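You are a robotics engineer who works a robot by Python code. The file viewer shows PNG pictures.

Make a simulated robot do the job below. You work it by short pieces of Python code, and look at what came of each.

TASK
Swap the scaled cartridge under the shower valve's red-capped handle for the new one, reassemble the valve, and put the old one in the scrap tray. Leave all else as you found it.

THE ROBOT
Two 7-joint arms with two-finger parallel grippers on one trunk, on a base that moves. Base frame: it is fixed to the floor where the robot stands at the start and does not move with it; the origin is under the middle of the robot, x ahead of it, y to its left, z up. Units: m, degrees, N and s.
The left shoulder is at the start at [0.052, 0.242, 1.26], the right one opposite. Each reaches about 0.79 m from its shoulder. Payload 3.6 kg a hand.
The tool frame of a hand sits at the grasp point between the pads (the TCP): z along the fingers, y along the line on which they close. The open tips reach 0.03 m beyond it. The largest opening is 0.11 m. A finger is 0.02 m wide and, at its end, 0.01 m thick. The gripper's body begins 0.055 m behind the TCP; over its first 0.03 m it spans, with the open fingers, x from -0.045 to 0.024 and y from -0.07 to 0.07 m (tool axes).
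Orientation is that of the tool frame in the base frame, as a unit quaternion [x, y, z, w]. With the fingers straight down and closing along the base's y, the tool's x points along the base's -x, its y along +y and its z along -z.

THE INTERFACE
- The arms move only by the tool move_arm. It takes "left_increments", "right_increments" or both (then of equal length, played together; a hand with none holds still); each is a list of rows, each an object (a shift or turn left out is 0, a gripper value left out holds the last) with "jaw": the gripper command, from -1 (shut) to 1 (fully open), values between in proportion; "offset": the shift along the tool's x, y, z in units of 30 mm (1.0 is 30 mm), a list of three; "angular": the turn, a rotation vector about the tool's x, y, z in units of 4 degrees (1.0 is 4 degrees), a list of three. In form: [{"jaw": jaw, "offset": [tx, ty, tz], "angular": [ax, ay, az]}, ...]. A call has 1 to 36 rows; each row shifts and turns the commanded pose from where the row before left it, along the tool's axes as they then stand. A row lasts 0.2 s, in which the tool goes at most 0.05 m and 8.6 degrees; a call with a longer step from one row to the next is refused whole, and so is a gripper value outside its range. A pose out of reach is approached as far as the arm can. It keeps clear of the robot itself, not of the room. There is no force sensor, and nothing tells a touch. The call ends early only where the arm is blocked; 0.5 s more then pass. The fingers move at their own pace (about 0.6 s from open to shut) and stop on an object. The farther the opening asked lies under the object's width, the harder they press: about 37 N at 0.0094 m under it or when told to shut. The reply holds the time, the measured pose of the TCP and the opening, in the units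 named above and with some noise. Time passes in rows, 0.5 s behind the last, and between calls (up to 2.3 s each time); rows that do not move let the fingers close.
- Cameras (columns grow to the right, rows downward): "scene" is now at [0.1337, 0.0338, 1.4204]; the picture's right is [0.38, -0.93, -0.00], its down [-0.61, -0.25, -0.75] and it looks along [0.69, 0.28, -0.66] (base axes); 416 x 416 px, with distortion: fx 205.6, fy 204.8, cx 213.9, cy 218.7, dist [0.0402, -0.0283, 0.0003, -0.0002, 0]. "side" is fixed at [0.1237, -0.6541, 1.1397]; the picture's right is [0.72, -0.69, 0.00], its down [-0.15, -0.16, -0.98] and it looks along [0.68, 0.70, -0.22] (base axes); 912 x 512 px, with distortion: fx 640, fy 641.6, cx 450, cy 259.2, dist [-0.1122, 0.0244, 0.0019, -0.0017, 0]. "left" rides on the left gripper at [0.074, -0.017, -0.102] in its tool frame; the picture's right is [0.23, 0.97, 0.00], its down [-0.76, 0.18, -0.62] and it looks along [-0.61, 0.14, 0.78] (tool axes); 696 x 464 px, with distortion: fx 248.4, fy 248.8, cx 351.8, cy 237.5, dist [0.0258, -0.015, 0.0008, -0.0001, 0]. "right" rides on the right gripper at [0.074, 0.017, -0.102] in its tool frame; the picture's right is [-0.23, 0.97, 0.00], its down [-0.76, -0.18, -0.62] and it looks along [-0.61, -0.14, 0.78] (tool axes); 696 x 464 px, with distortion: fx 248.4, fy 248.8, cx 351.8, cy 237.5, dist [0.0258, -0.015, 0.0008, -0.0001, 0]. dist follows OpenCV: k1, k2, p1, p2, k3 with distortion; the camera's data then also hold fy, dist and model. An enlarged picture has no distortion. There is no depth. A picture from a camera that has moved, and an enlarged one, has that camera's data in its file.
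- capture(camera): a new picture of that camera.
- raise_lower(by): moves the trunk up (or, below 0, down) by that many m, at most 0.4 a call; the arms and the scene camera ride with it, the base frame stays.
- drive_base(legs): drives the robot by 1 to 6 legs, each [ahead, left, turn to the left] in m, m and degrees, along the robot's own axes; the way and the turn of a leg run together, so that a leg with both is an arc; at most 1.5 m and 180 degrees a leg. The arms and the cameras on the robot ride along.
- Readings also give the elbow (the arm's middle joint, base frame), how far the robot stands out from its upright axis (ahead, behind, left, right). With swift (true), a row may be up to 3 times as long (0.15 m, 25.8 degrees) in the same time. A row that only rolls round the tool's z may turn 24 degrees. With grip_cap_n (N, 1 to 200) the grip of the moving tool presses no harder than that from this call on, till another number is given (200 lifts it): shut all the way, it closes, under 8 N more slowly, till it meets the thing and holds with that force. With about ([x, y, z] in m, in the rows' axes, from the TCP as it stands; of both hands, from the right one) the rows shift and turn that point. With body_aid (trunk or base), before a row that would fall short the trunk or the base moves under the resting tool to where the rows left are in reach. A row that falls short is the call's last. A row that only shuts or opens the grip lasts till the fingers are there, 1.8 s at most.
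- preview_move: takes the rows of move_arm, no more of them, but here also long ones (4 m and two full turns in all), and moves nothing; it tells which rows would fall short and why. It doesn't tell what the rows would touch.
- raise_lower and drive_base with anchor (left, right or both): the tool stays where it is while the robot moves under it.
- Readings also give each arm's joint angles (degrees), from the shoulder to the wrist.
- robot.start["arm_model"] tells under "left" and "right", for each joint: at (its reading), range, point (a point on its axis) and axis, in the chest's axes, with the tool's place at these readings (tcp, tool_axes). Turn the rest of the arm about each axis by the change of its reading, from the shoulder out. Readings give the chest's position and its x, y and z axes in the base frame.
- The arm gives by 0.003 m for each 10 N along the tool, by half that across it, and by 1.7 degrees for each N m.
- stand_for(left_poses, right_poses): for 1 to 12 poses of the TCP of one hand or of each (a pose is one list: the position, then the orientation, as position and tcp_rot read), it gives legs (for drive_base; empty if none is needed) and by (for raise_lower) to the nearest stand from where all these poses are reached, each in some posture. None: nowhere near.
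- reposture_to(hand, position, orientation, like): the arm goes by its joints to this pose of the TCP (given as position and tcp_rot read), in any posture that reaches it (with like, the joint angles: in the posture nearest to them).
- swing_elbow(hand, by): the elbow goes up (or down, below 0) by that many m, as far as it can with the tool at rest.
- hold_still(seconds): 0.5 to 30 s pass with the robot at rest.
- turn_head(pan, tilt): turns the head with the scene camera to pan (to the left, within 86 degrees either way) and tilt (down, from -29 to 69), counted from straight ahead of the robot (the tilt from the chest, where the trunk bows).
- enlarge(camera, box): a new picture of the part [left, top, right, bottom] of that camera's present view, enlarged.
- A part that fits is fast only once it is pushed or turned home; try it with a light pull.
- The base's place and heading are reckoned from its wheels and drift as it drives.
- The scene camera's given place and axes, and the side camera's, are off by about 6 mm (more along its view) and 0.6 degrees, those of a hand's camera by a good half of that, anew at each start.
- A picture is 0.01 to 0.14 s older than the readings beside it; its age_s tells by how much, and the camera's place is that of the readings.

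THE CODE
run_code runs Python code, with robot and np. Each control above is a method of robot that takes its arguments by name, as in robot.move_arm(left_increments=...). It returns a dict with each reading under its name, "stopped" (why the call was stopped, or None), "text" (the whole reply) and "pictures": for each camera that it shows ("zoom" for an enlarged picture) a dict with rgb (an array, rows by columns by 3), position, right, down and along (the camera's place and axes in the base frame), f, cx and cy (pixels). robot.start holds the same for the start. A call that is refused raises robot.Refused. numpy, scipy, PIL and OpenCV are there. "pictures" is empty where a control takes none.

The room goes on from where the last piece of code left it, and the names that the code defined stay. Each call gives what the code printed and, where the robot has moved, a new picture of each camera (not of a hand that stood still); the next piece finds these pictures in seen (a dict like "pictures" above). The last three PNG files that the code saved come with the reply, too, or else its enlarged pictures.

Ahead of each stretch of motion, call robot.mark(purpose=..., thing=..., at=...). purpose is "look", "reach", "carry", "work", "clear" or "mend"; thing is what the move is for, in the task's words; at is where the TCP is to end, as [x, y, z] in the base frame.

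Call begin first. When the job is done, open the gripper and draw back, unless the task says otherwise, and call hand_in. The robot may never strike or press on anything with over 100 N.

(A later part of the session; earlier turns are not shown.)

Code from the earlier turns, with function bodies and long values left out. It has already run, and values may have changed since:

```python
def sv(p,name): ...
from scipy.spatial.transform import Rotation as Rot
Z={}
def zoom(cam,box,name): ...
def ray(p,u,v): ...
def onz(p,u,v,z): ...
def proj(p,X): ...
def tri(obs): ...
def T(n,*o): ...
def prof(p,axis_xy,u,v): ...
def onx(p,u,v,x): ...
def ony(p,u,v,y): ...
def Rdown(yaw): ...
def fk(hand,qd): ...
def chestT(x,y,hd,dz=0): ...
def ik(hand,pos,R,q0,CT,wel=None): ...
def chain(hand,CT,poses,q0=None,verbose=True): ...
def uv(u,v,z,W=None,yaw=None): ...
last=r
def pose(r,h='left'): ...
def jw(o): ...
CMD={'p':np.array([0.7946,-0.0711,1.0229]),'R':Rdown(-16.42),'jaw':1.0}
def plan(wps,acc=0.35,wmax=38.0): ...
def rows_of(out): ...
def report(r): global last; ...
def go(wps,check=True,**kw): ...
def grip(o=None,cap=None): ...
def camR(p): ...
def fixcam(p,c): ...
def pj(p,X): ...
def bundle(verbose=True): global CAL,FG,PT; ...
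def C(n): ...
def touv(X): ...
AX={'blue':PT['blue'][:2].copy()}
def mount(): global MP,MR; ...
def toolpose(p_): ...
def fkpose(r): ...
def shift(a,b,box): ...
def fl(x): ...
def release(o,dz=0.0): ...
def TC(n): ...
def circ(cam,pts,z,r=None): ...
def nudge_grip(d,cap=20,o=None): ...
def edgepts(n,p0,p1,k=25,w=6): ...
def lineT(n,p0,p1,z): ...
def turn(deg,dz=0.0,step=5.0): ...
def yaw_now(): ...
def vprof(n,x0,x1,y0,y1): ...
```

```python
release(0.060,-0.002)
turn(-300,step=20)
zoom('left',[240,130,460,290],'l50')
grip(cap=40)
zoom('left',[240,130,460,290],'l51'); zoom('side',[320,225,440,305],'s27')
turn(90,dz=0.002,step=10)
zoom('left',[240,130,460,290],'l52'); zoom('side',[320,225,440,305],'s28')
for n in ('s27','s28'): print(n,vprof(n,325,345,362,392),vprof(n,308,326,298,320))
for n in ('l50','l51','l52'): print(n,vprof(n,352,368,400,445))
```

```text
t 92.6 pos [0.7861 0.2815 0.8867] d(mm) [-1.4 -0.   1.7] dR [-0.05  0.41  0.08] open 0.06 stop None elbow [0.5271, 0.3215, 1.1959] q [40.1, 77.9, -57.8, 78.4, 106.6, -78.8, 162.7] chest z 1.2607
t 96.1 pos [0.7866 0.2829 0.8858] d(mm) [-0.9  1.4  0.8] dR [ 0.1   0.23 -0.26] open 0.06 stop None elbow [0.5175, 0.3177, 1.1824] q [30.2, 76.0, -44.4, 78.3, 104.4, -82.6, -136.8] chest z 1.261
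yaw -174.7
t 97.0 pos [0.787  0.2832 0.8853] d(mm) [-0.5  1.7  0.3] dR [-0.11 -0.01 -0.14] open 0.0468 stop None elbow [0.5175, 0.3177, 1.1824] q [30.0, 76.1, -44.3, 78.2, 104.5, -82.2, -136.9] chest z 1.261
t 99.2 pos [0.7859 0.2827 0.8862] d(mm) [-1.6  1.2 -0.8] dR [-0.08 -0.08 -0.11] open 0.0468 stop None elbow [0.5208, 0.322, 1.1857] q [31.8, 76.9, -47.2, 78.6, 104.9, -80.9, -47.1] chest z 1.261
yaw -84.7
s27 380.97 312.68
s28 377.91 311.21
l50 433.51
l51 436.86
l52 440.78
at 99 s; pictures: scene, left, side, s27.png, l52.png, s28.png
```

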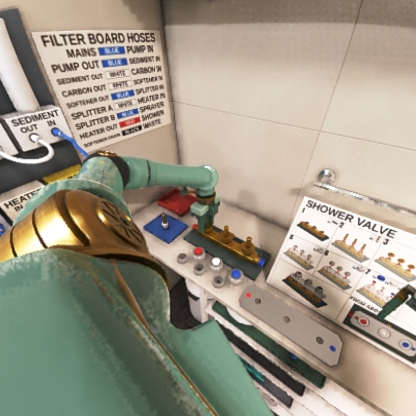

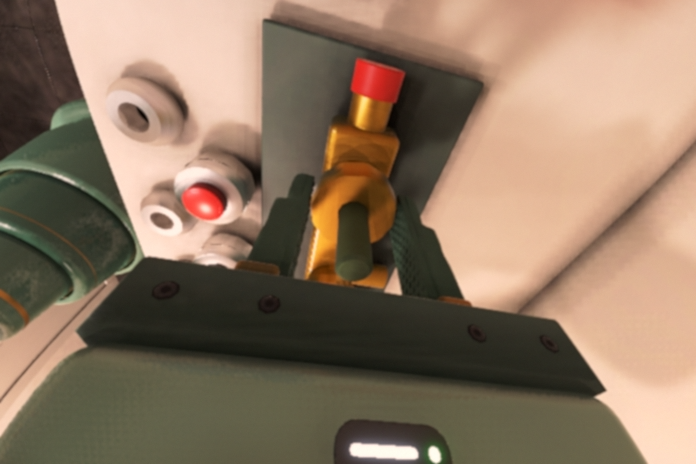

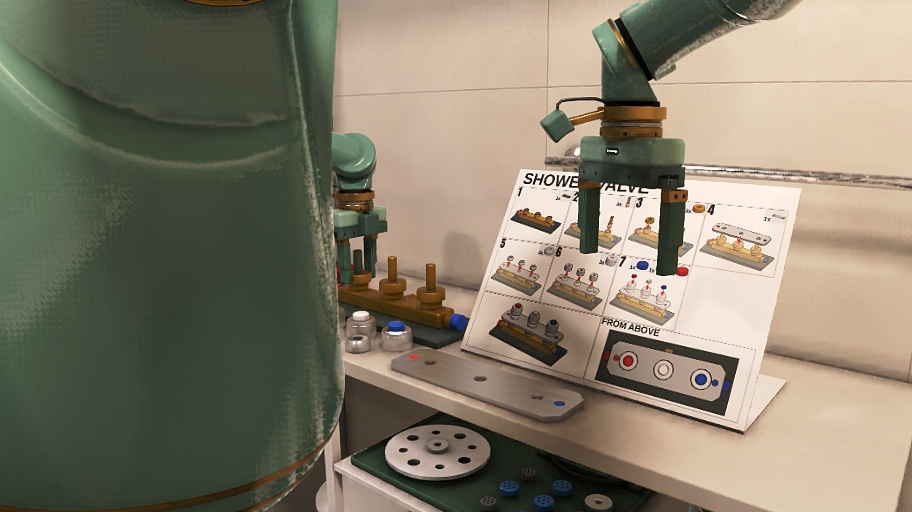

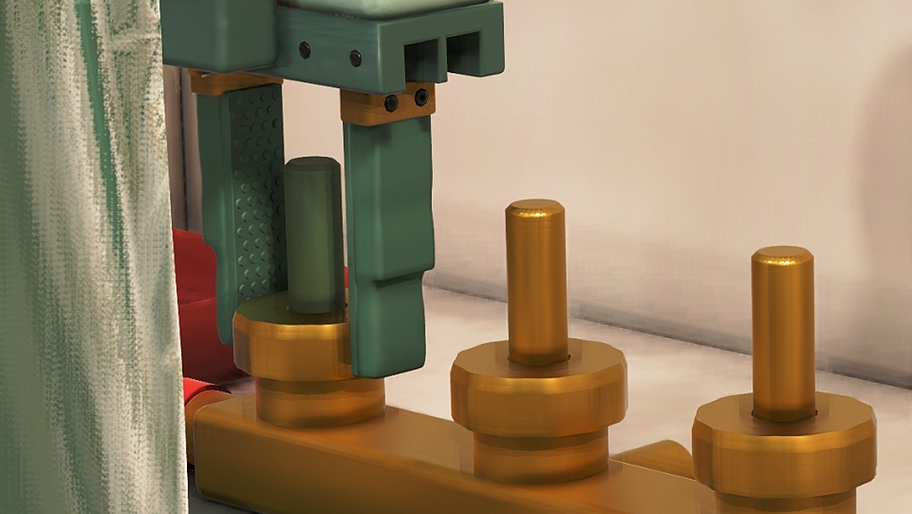

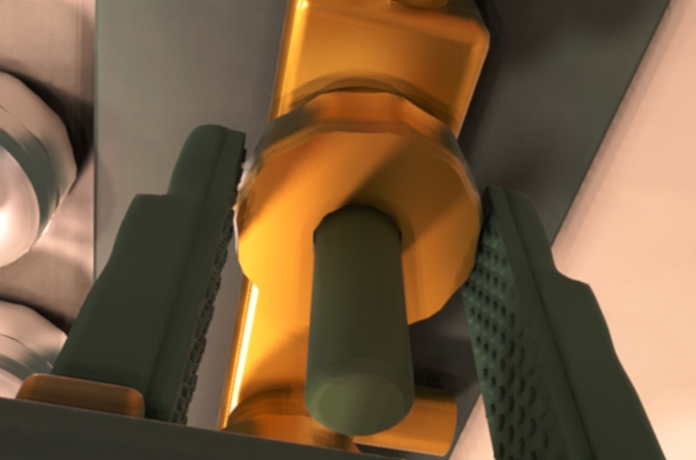

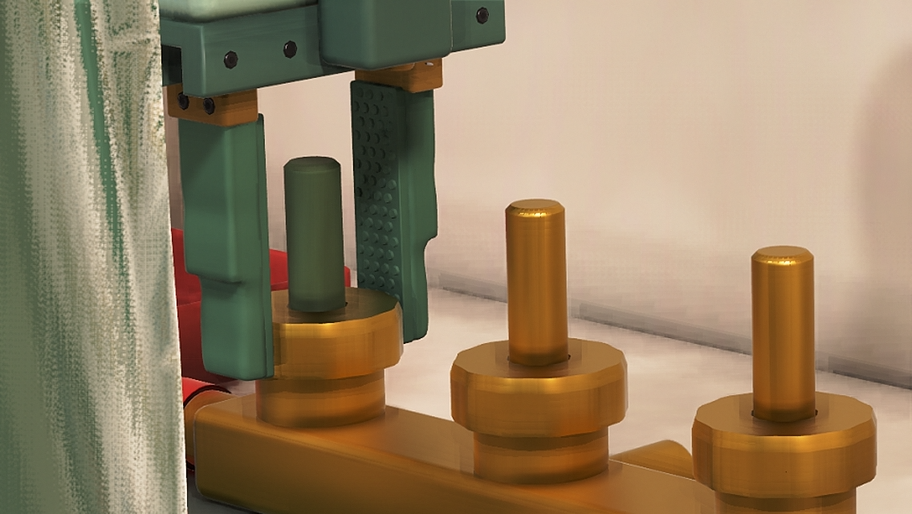

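```python
turn(90,dz=0.001,step=10)
zoom('left',[240,130,460,290],'l53'); zoom('side',[320,225,440,305],'s29')
for n in ('s29',): print(n,vprof(n,312,332,360,392),vprof(n,308,326,295,320))
```

```text
t 101.5 pos [0.7856 0.2822 0.8874] d(mm) [-1.9  0.7 -0.6] dR [-0.02  0.46  0.32] open 0.047 stop None elbow [0.5234, 0.3223, 1.1941] q [36.6, 77.4, -53.3, 78.4, 106.0, -80.0, 43.2] chest z 1.2614
yaw 5.3
s29 385.19 310.0
at 101 s; pictures: scene, left, side, l53.png, s29.png
```

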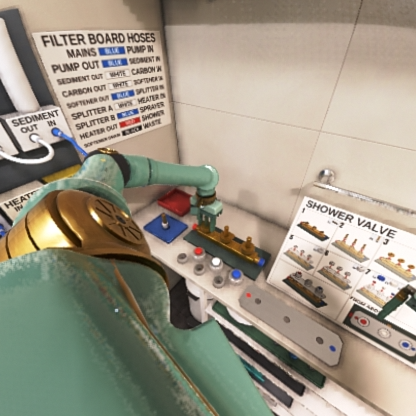

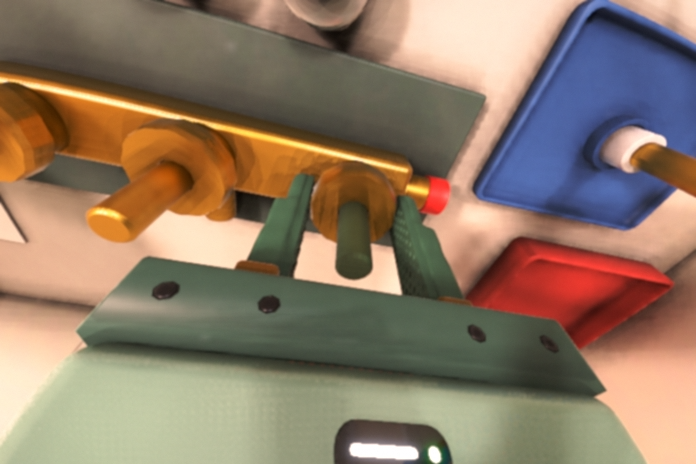

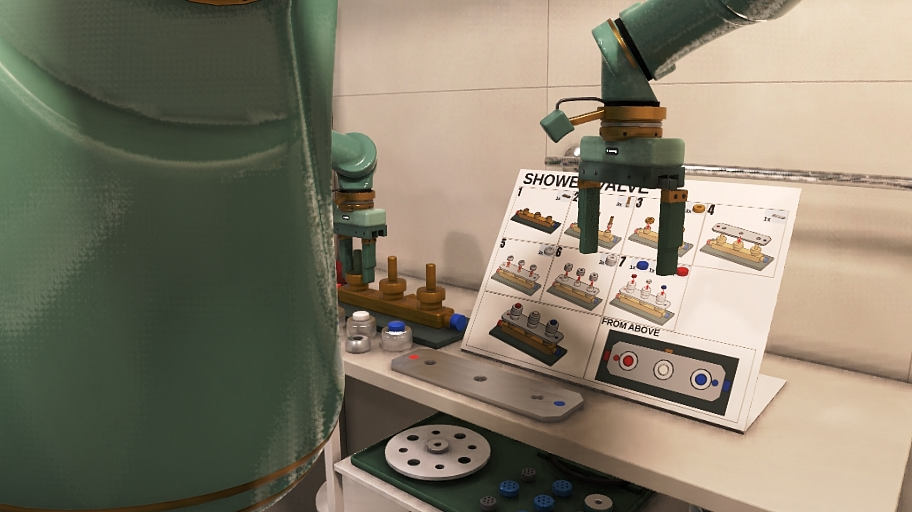

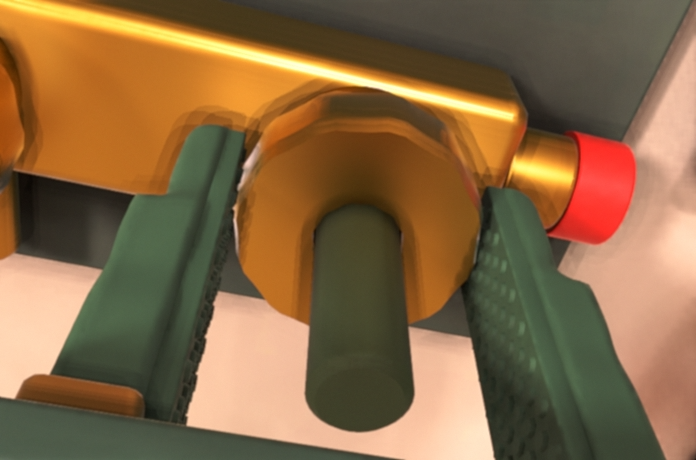

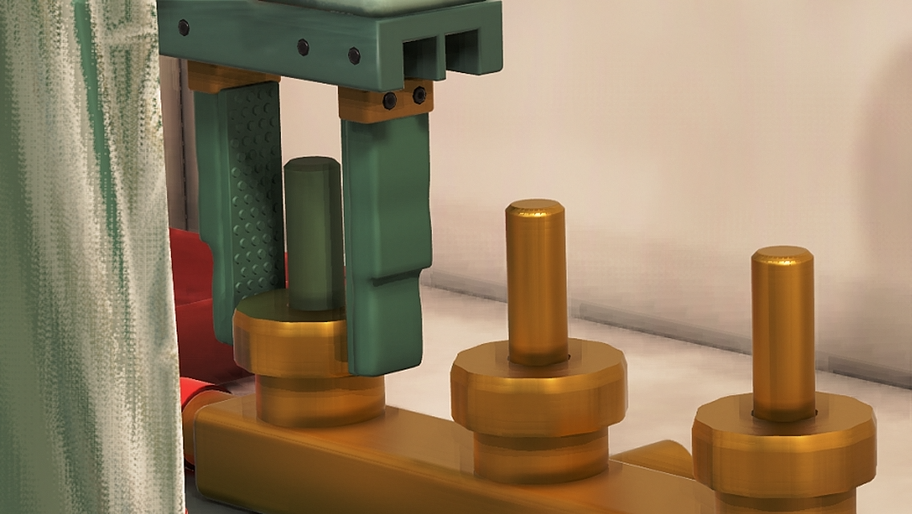

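```python
turn(75,dz=0.001,step=10)
zoom('side',[320,225,440,305],'s30'); h=vprof('s30',308,326,285,320); print(h)
if h>306:
    turn(45,dz=0.0005,step=10)
    zoom('side',[320,225,440,305],'s31'); print(vprof('s31',326,340,285,320))
zoom('left',[240,130,460,290],'l54')
```

```text
t 103.4 pos [0.7861 0.2818 0.8878] d(mm) [-1.4  0.3 -1.2] dR [-0.07  0.09  0.04] open 0.047 stop None elbow [0.5258, 0.321, 1.194] q [38.0, 77.8, -55.2, 78.5, 106.3, -79.1, 117.7] chest z 1.2614
yaw 80.3
313.45
t 104.7 pos [0.7872 0.282  0.8881] d(mm) [-0.3  0.5 -1.4] dR [-0.36  0.06  0.03] open 0.047 stop None elbow [0.5228, 0.3233, 1.1938] q [38.9, 78.0, -56.4, 78.5, 106.5, -78.7, 162.4] chest z 1.2613
yaw 125.3
319.0
at 105 s; pictures: scene, left, side, s30.png, s31.png, l54.png
```

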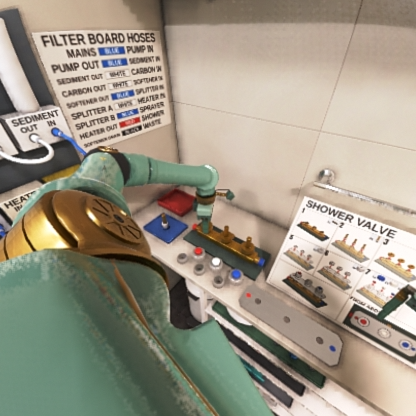

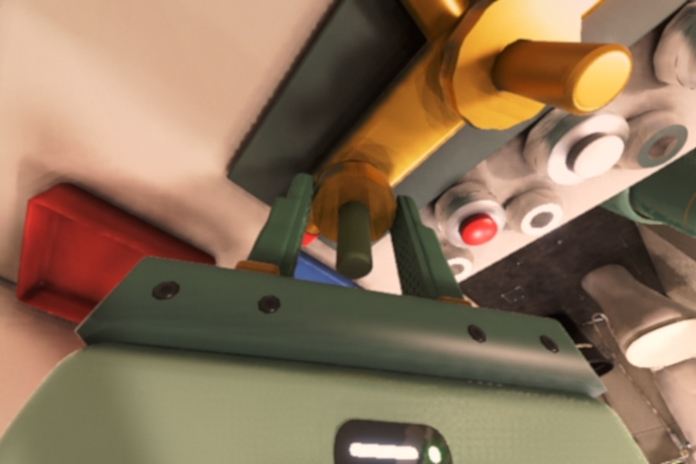

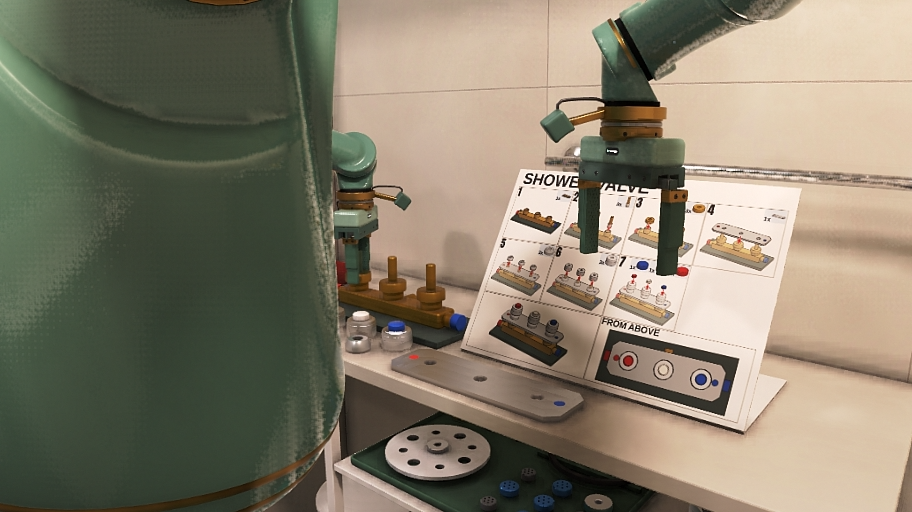

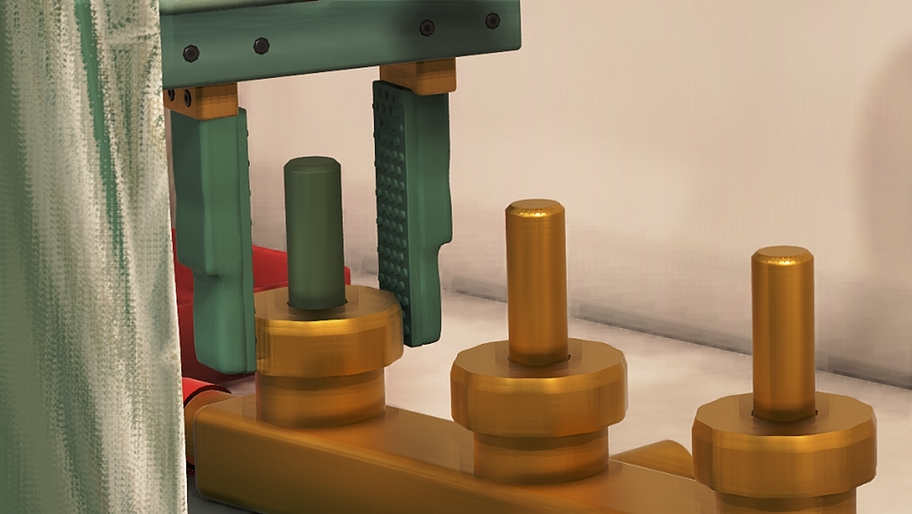

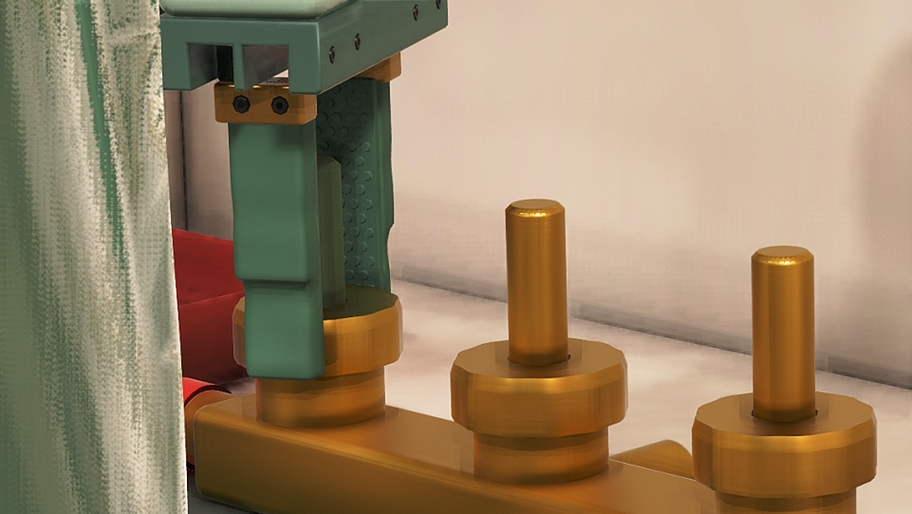

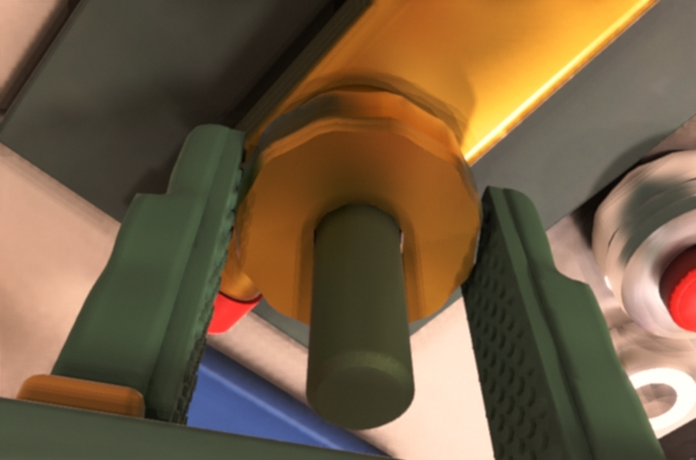

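```python
release(0.060,-0.0025)
turn(-300,step=20)
grip(cap=40)
zoom('side',[320,225,440,305],'s32')
turn(90,dz=0.0025,step=10)
zoom('side',[320,225,440,305],'s33')
def nut_top(n):  # row at which the dark stem enters the nut
    I=np.asarray(Z[n]['rgb']).astype(float)[250:325,306:324].mean(1); q=I[:,0]-I[:,1]; g=np.gradient(q); g=np.maximum(g-0.6*g.max(),0); return round(float(250+np.arange(len(g))@g/g.sum()),2)
print([(n,nut_top(n)) for n in ('s20','s23','s24','s25','s27','s28','s29','s30','s32','s33')])
```

```text
t 105.5 pos [0.7883 0.2819 0.8881] d(mm) [0.8 0.4 1.1] dR [-0.36  0.06  0.19] open 0.0597 stop None elbow [0.5242, 0.321, 1.1925] q [39.0, 77.8, -56.3, 78.1, 106.6, -78.9, 162.4] chest z 1.2614
t 108.9 pos [0.7873 0.2816 0.8878] d(mm) [-0.2  0.1  0.8] dR [ 0.23  0.01 -0.26] open 0.0597 stop None elbow [0.5199, 0.3247, 1.1841] q [30.0, 76.8, -44.4, 79.1, 104.7, -82.3, -136.5] chest z 1.2601
yaw -174.7
t 109.8 pos [0.7877 0.2818 0.8883] d(mm) [0.2 0.3 1.3] dR [ 0.11  0.01 -0.26] open 0.0469 stop None elbow [0.5214, 0.3223, 1.1808] q [30.2, 76.6, -44.4, 78.9, 104.8, -82.6, -136.5] chest z 1.2601
t 112.0 pos [0.7869 0.2834 0.8882] d(mm) [-0.6  1.9 -1.3] dR [-0.25  0.07 -0.03] open 0.0469 stop None elbow [0.5193, 0.3232, 1.1864] q [32.1, 77.4, -47.2, 79.2, 105.5, -81.5, -46.6] chest z 1.2592
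yaw -84.7
[('s20', 314.38), ('s23', 314.25), ('s24', 324.0), ('s25', 323.95), ('s27', 323.8), ('s28', 323.36), ('s29', 321.57), ('s30', 320.87), ('s32', 320.08), ('s33', 318.5)]
at 112 s; pictures: scene, left, side, s32.png, s33.png
```

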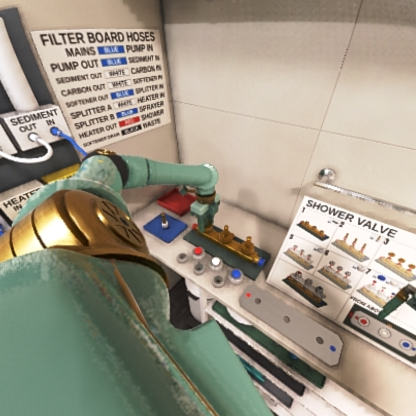

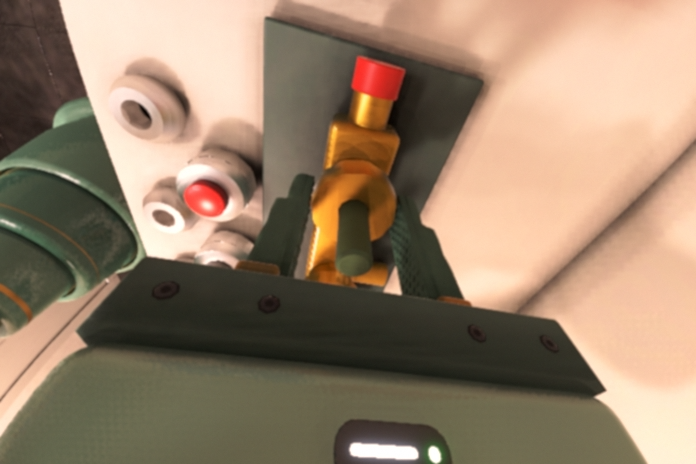

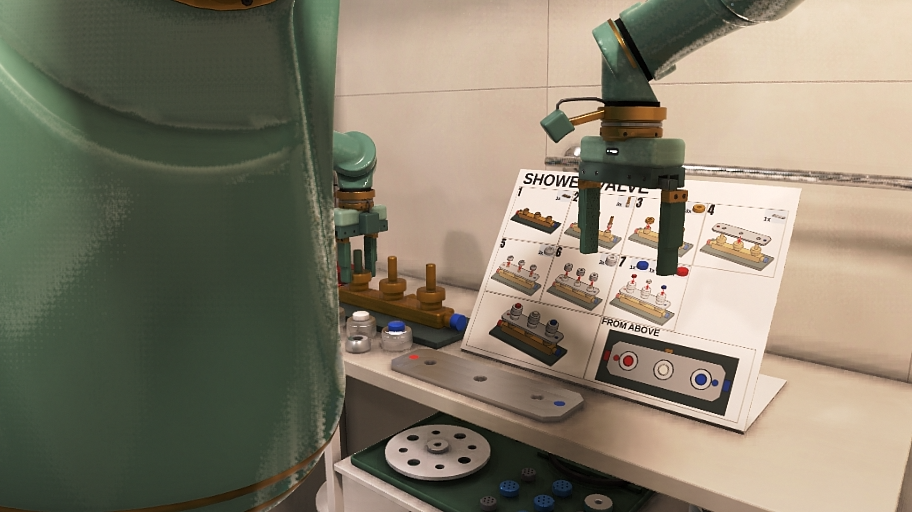

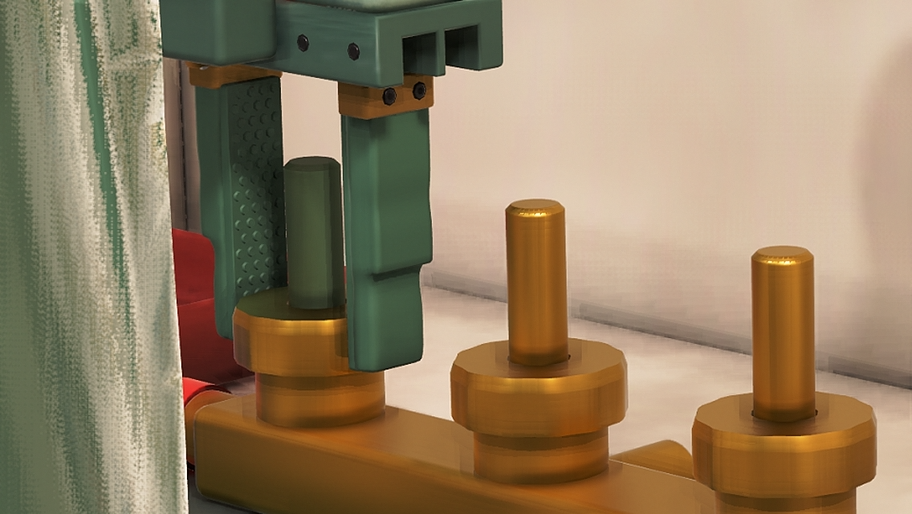

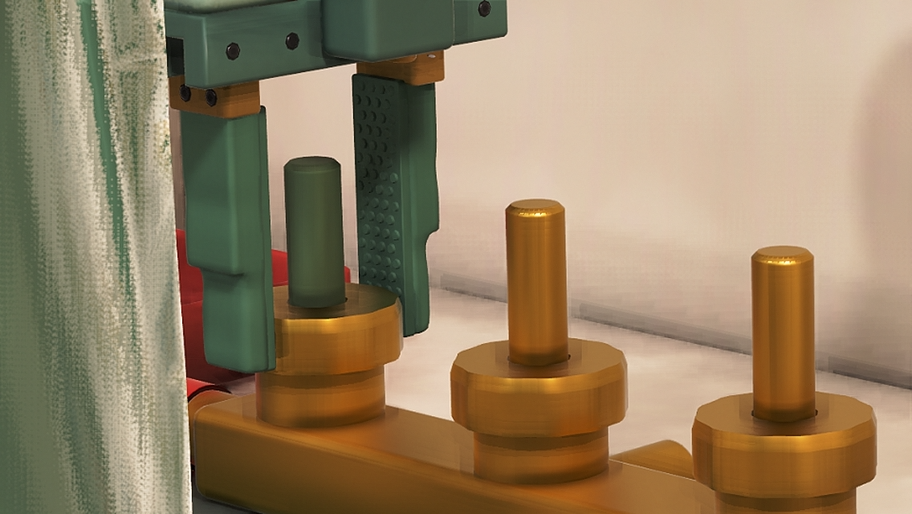

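```python
turn(90,dz=0.0008,step=10)
zoom('side',[320,225,440,305],'s34'); zoom('left',[240,130,460,290],'l55'); print(nut_top('s34'))
```

```text
t 114.1 pos [0.7869 0.2835 0.8886] d(mm) [-0.6  2.  -1.7] dR [-0.11 -0.12 -0.03] open 0.0469 stop None elbow [0.5186, 0.323, 1.1928] q [35.9, 77.7, -52.6, 78.9, 105.7, -79.5, 42.8] chest z 1.2619
yaw 5.3
317.41
at 114 s; pictures: scene, left, side, s34.png, l55.png
```

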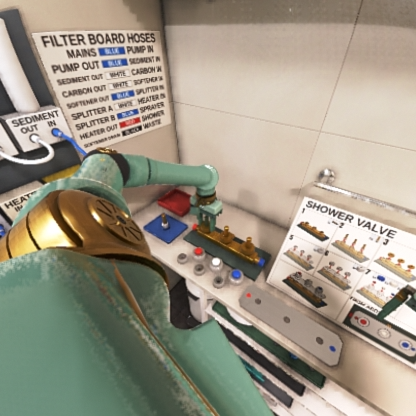

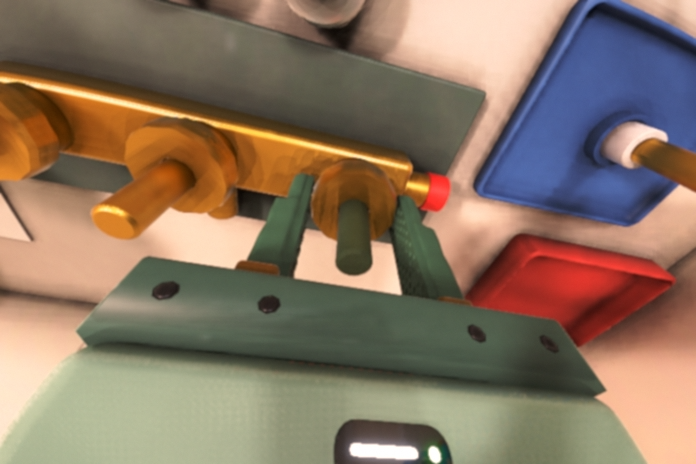

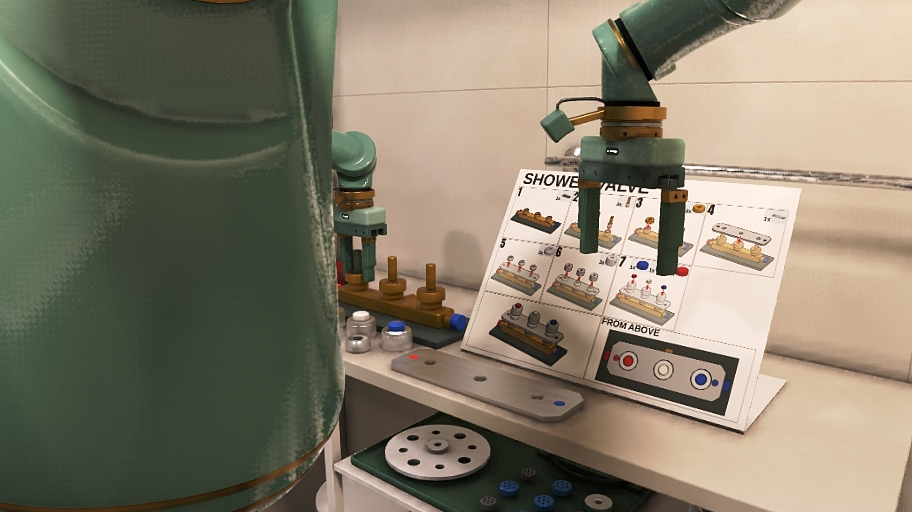

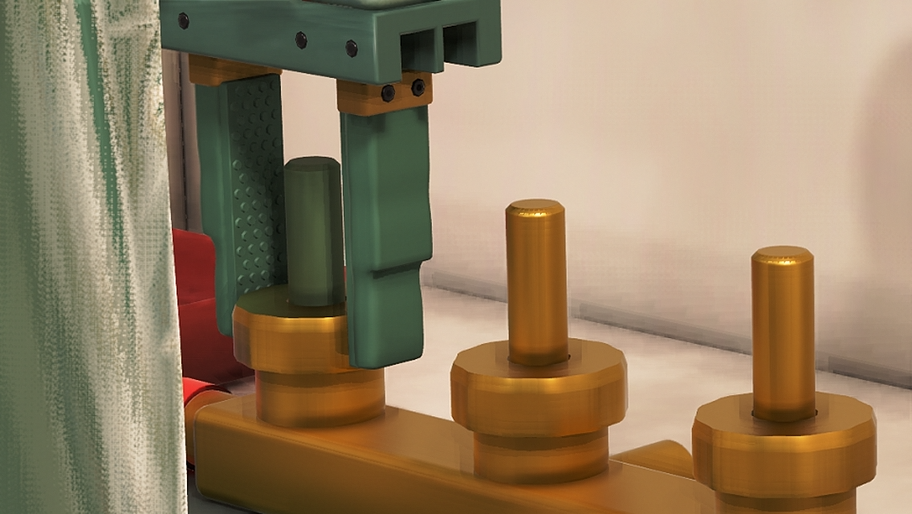

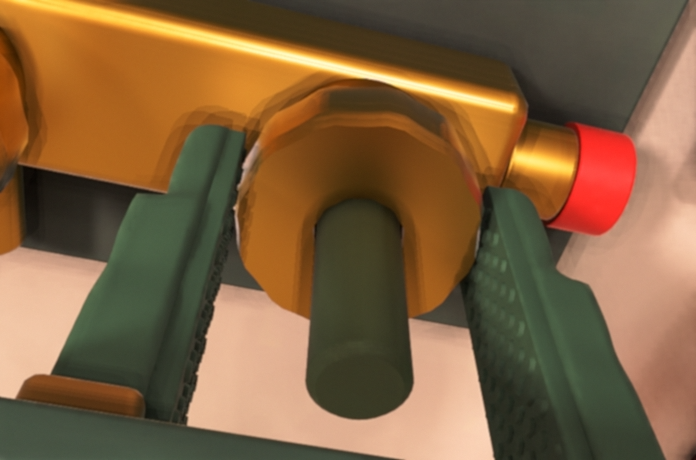

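```python
turn(125,dz=0.001,step=10)
zoom('side',[320,225,440,305],'s35'); zoom('left',[240,130,460,290],'l56')
```

```text
t 117.0 pos [0.7859 0.2828 0.889 ] d(mm) [-1.6  1.3 -2.3] dR [ 0.1  -0.05  0.16] open 0.0468 stop None elbow [0.5229, 0.324, 1.1952] q [38.5, 78.2, -56.0, 79.0, 106.1, -78.9, 167.9] chest z 1.2619
yaw 130.3
at 117 s; pictures: scene, left, side, s35.png, l56.png
```

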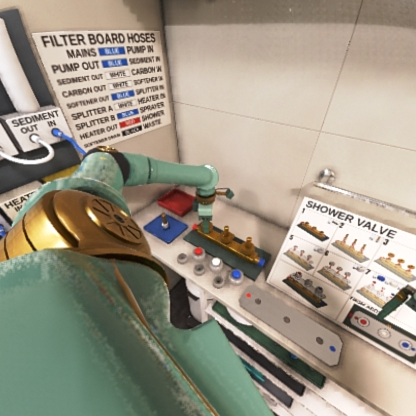

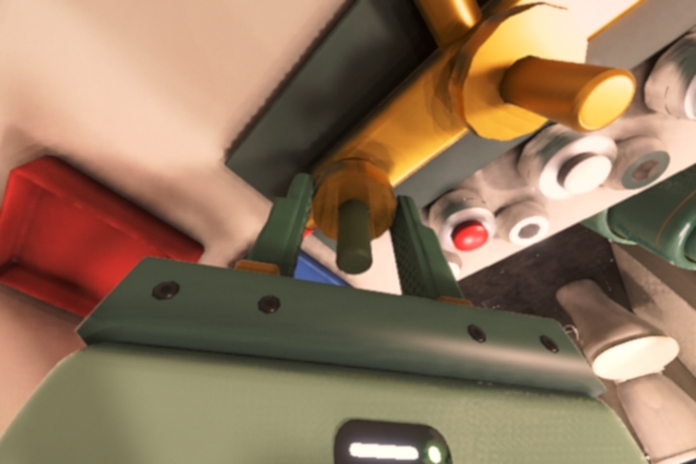

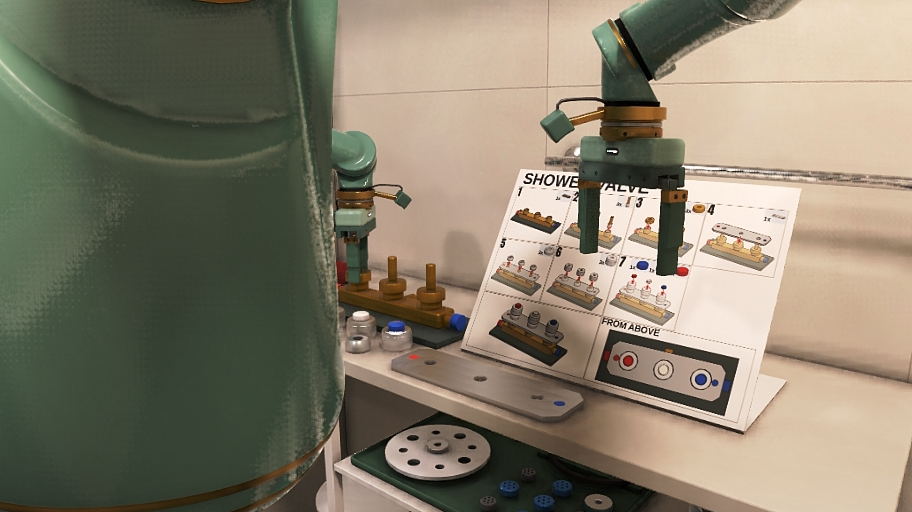

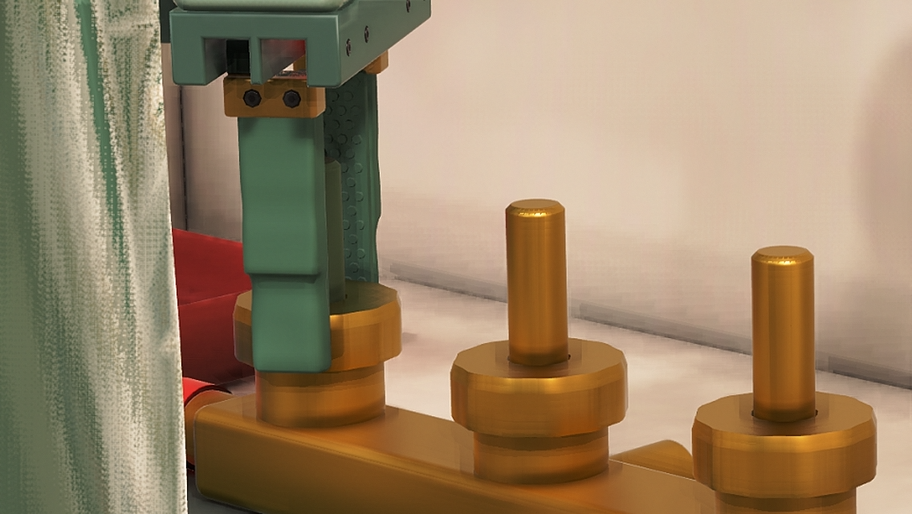

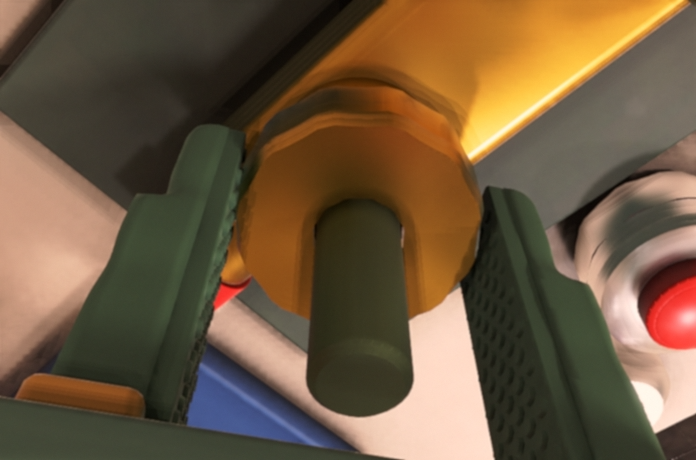

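```python
TOT=725
release(0.060,-0.0032)
turn(-330,step=22)
grip(cap=40)
z0=last['left_position'][2]
turn(115,dz=0.0032,step=12); TOT+=115
zoom('side',[320,225,440,305],'s36'); h=nut_top('s36'); print(TOT,h)
if h>310:
    turn(90,dz=0.0004,step=12); TOT+=90
    zoom('side',[320,225,440,305],'s37'); h=nut_top('s37'); print(TOT,h)
```

```text
t 117.7 pos [0.7864 0.2815 0.8897] d(mm) [-1.1 -0.   1.6] dR [ 0.1  -0.05  0.16] open 0.0597 stop None elbow [0.5224, 0.3242, 1.1976] q [38.6, 78.0, -55.9, 78.8, 106.1, -79.0, 167.9] chest z 1.262
t 121.1 pos [0.786  0.2817 0.8897] d(mm) [-1.5  0.2  1.6] dR [-0.17  0.38 -0.22] open 0.0597 stop None elbow [0.5205, 0.322, 1.185] q [31.3, 76.8, -45.6, 78.8, 105.3, -82.6, -161.6] chest z 1.2603
yaw 160.3
t 122.0 pos [0.786  0.2824 0.8901] d(mm) [-1.5  0.9  2. ] dR [0.   0.   0.12] open 0.0468 stop None elbow [0.5198, 0.3218, 1.1827] q [31.1, 77.0, -45.6, 79.0, 105.0, -82.2, -161.2] chest z 1.2603
t 124.5 pos [0.7857 0.2828 0.8906] d(mm) [-1.8  1.3 -0.7] dR [0.16 0.01 0.21] open 0.0468 stop None elbow [0.5238, 0.3247, 1.1891] q [33.4, 77.7, -48.9, 79.4, 105.5, -81.1, -46.3] chest z 1.2587
yaw -84.7
840 313.58
t 126.7 pos [0.7865 0.283  0.8908] d(mm) [-1.   1.5 -0.9] dR [-0.01  0.11 -0.03] open 0.0465 stop None elbow [0.5227, 0.3268, 1.1948] q [35.5, 78.0, -51.4, 79.3, 106.0, -80.8, 43.5] chest z 1.2587
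yaw 5.3
930 312.53
at 127 s; pictures: scene, left, side, s36.png, s37.png
```

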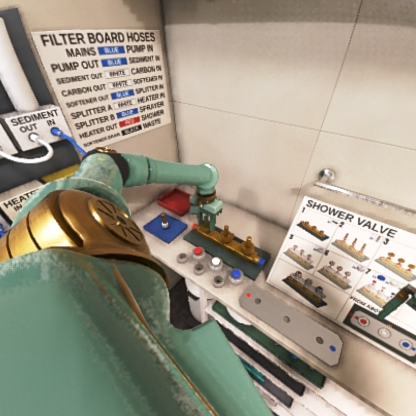

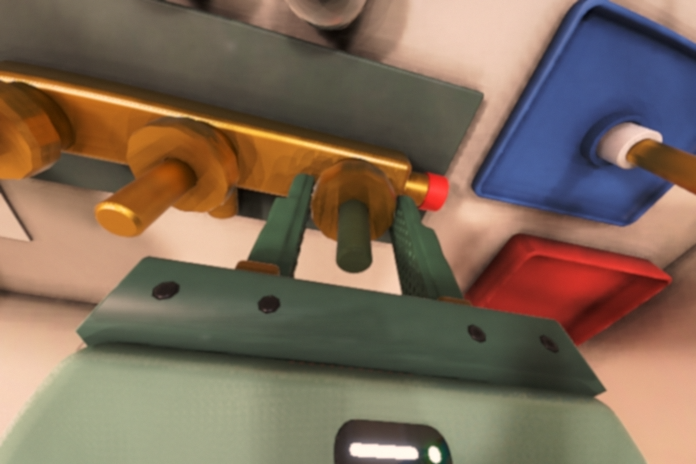

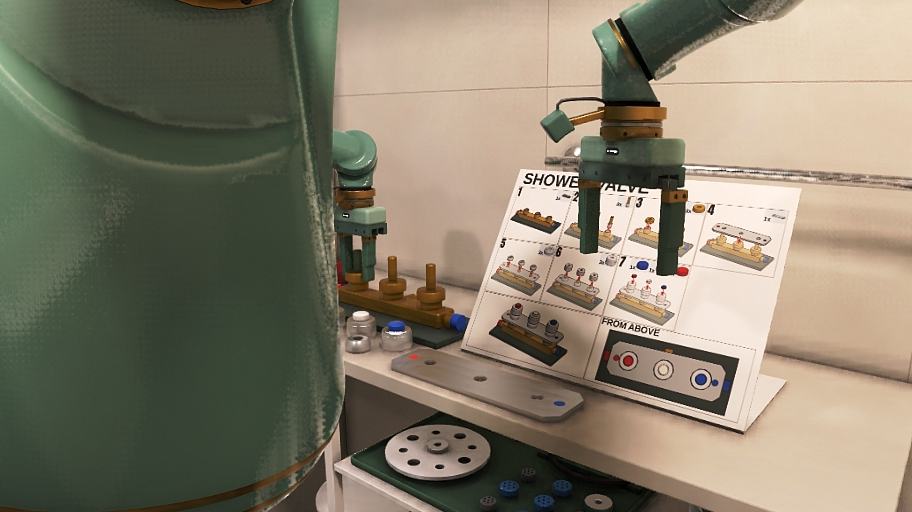

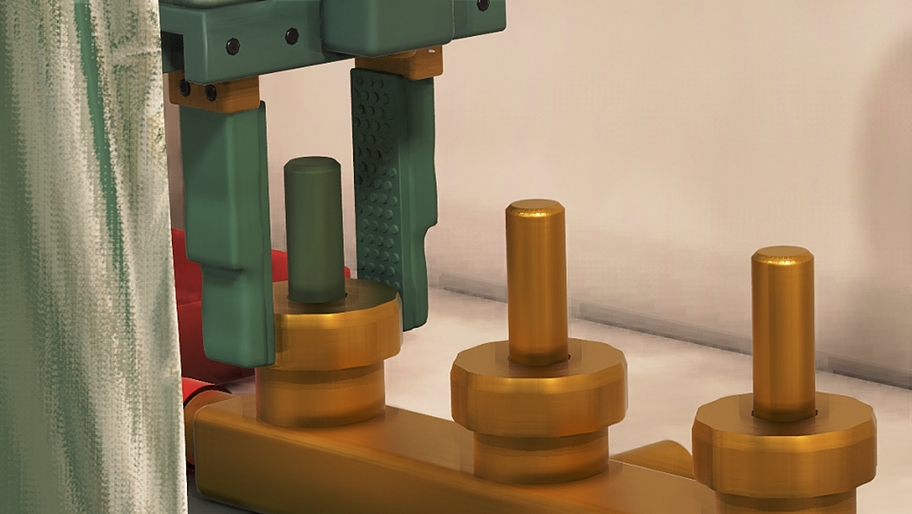

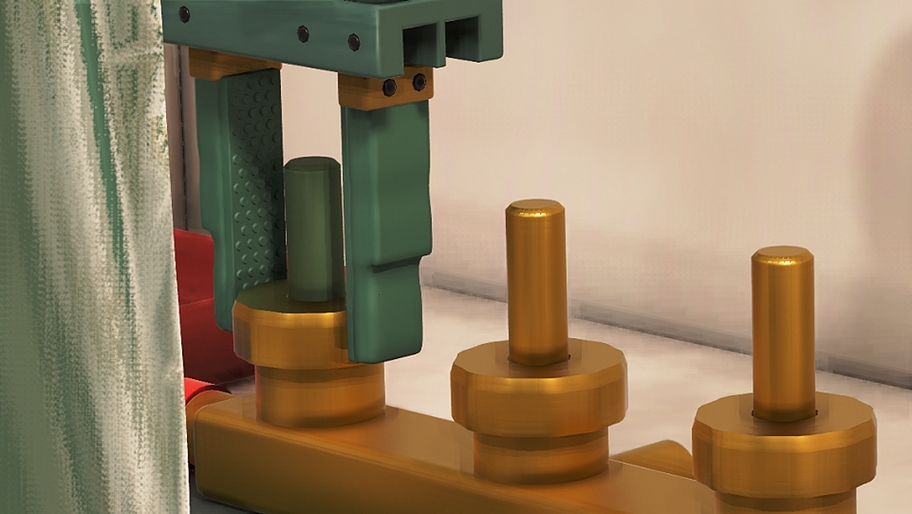

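```python
turn(125,dz=0.0008,step=12); TOT+=125
zoom('side',[320,225,440,305],'s38'); zoom('left',[240,130,460,290],'l57'); print(TOT)
```

```text
t 129.2 pos [0.7869 0.2829 0.8913] d(mm) [-0.6  1.4 -1.2] dR [-0.21  0.1   0.01] open 0.0465 stop None elbow [0.5244, 0.3214, 1.2] q [41.3, 78.6, -59.3, 79.0, 106.9, -78.3, 167.6] chest z 1.2613
yaw 130.3
1055
at 129 s; pictures: scene, left, side, s38.png, l57.png
```

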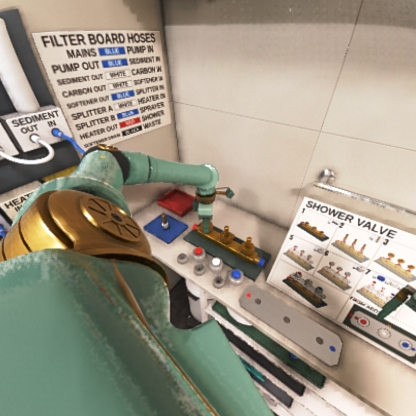

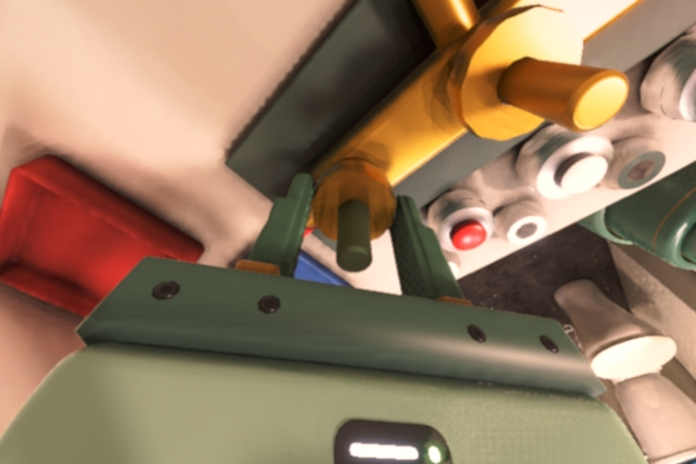

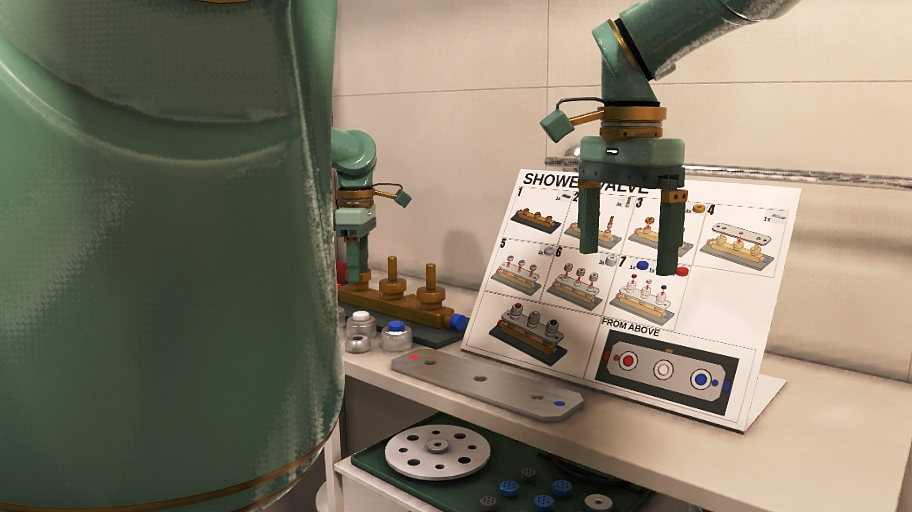

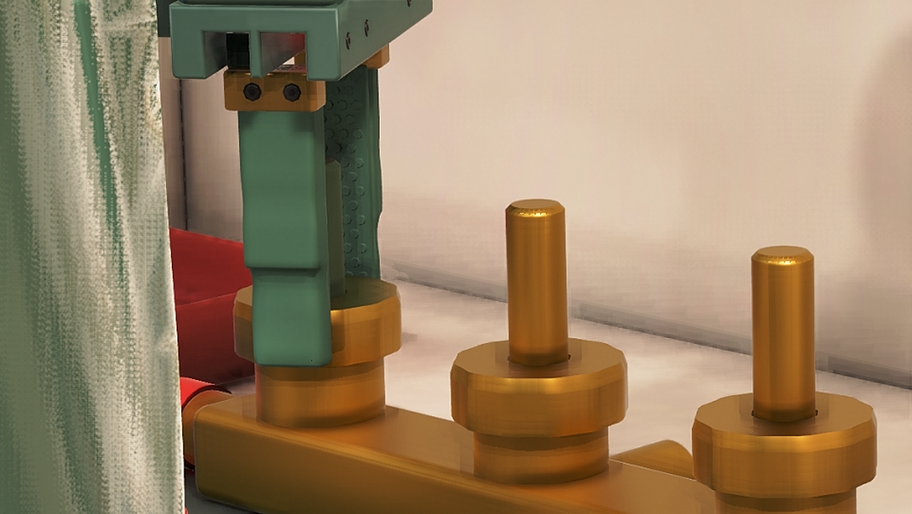

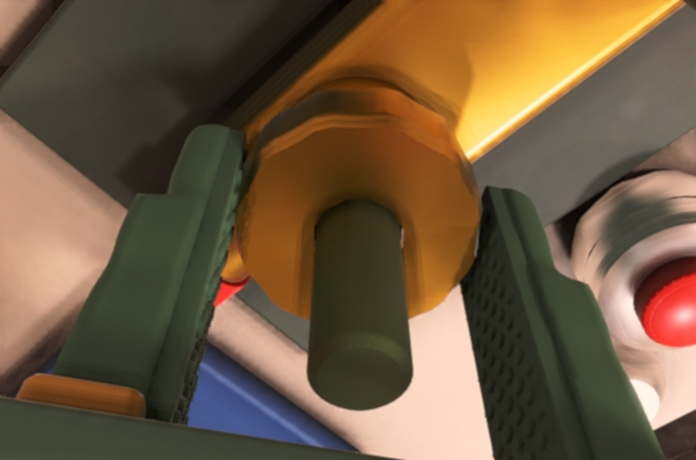

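```python
release(0.060,-0.003)
turn(-330,step=22)
grip(cap=40)
turn(115,dz=0.0032,step=12); TOT+=115
zoom('side',[320,225,440,305],'s39'); h=nut_top('s39'); print(TOT,h,'thread would give',326.3-TOT/360*5.35)
if h>326.3-TOT/360*5.35-3:
    turn(90,dz=0.0004,step=12); TOT+=90
    zoom('side',[320,225,440,305],'s40'); h=nut_top('s40'); print(TOT,h,326.3-TOT/360*5.35)
```

```text
t 130.0 pos [0.7873 0.2823 0.891 ] d(mm) [-0.2  0.8  1.5] dR [-0.21  0.1   0.01] open 0.0607 stop None elbow [0.5243, 0.3232, 1.1983] q [41.3, 78.4, -59.3, 78.8, 106.9, -78.2, 167.6] chest z 1.2618
t 133.4 pos [0.7868 0.2827 0.8907] d(mm) [-0.7  1.2  1.2] dR [-0.25 -0.07 -0.22] open 0.0607 stop None elbow [0.5203, 0.3217, 1.184] q [30.3, 76.7, -44.7, 78.8, 105.1, -82.2, -161.8] chest z 1.2623
yaw 160.3
t 134.4 pos [0.7868 0.282  0.8903] d(mm) [-0.7  0.5  0.8] dR [-0.23  0.04  0.12] open 0.0463 stop None elbow [0.5203, 0.3217, 1.184] q [30.4, 76.8, -44.8, 78.8, 105.0, -82.3, -161.4] chest z 1.2623
t 136.9 pos [0.7875 0.282  0.8902] d(mm) [ 0.   0.5 -2.5] dR [-0.16 -0.01  0.21] open 0.0463 stop None elbow [0.5182, 0.3233, 1.1915] q [32.8, 77.5, -48.2, 79.1, 105.6, -81.1, -46.6] chest z 1.2603
yaw -84.7
1170 308.8 thread would give 308.9125
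t 138.8 pos [0.7875 0.2819 0.8906] d(mm) [ 0.   0.4 -2.5] dR [0.   0.   0.32] open 0.0463 stop None elbow [0.5216, 0.3207, 1.1931] q [34.9, 77.8, -50.9, 79.2, 105.9, -80.5, 43.5] chest z 1.2603
yaw 5.3
1260 307.54 307.575
at 139 s; pictures: scene, left, side, s39.png, s40.png
```

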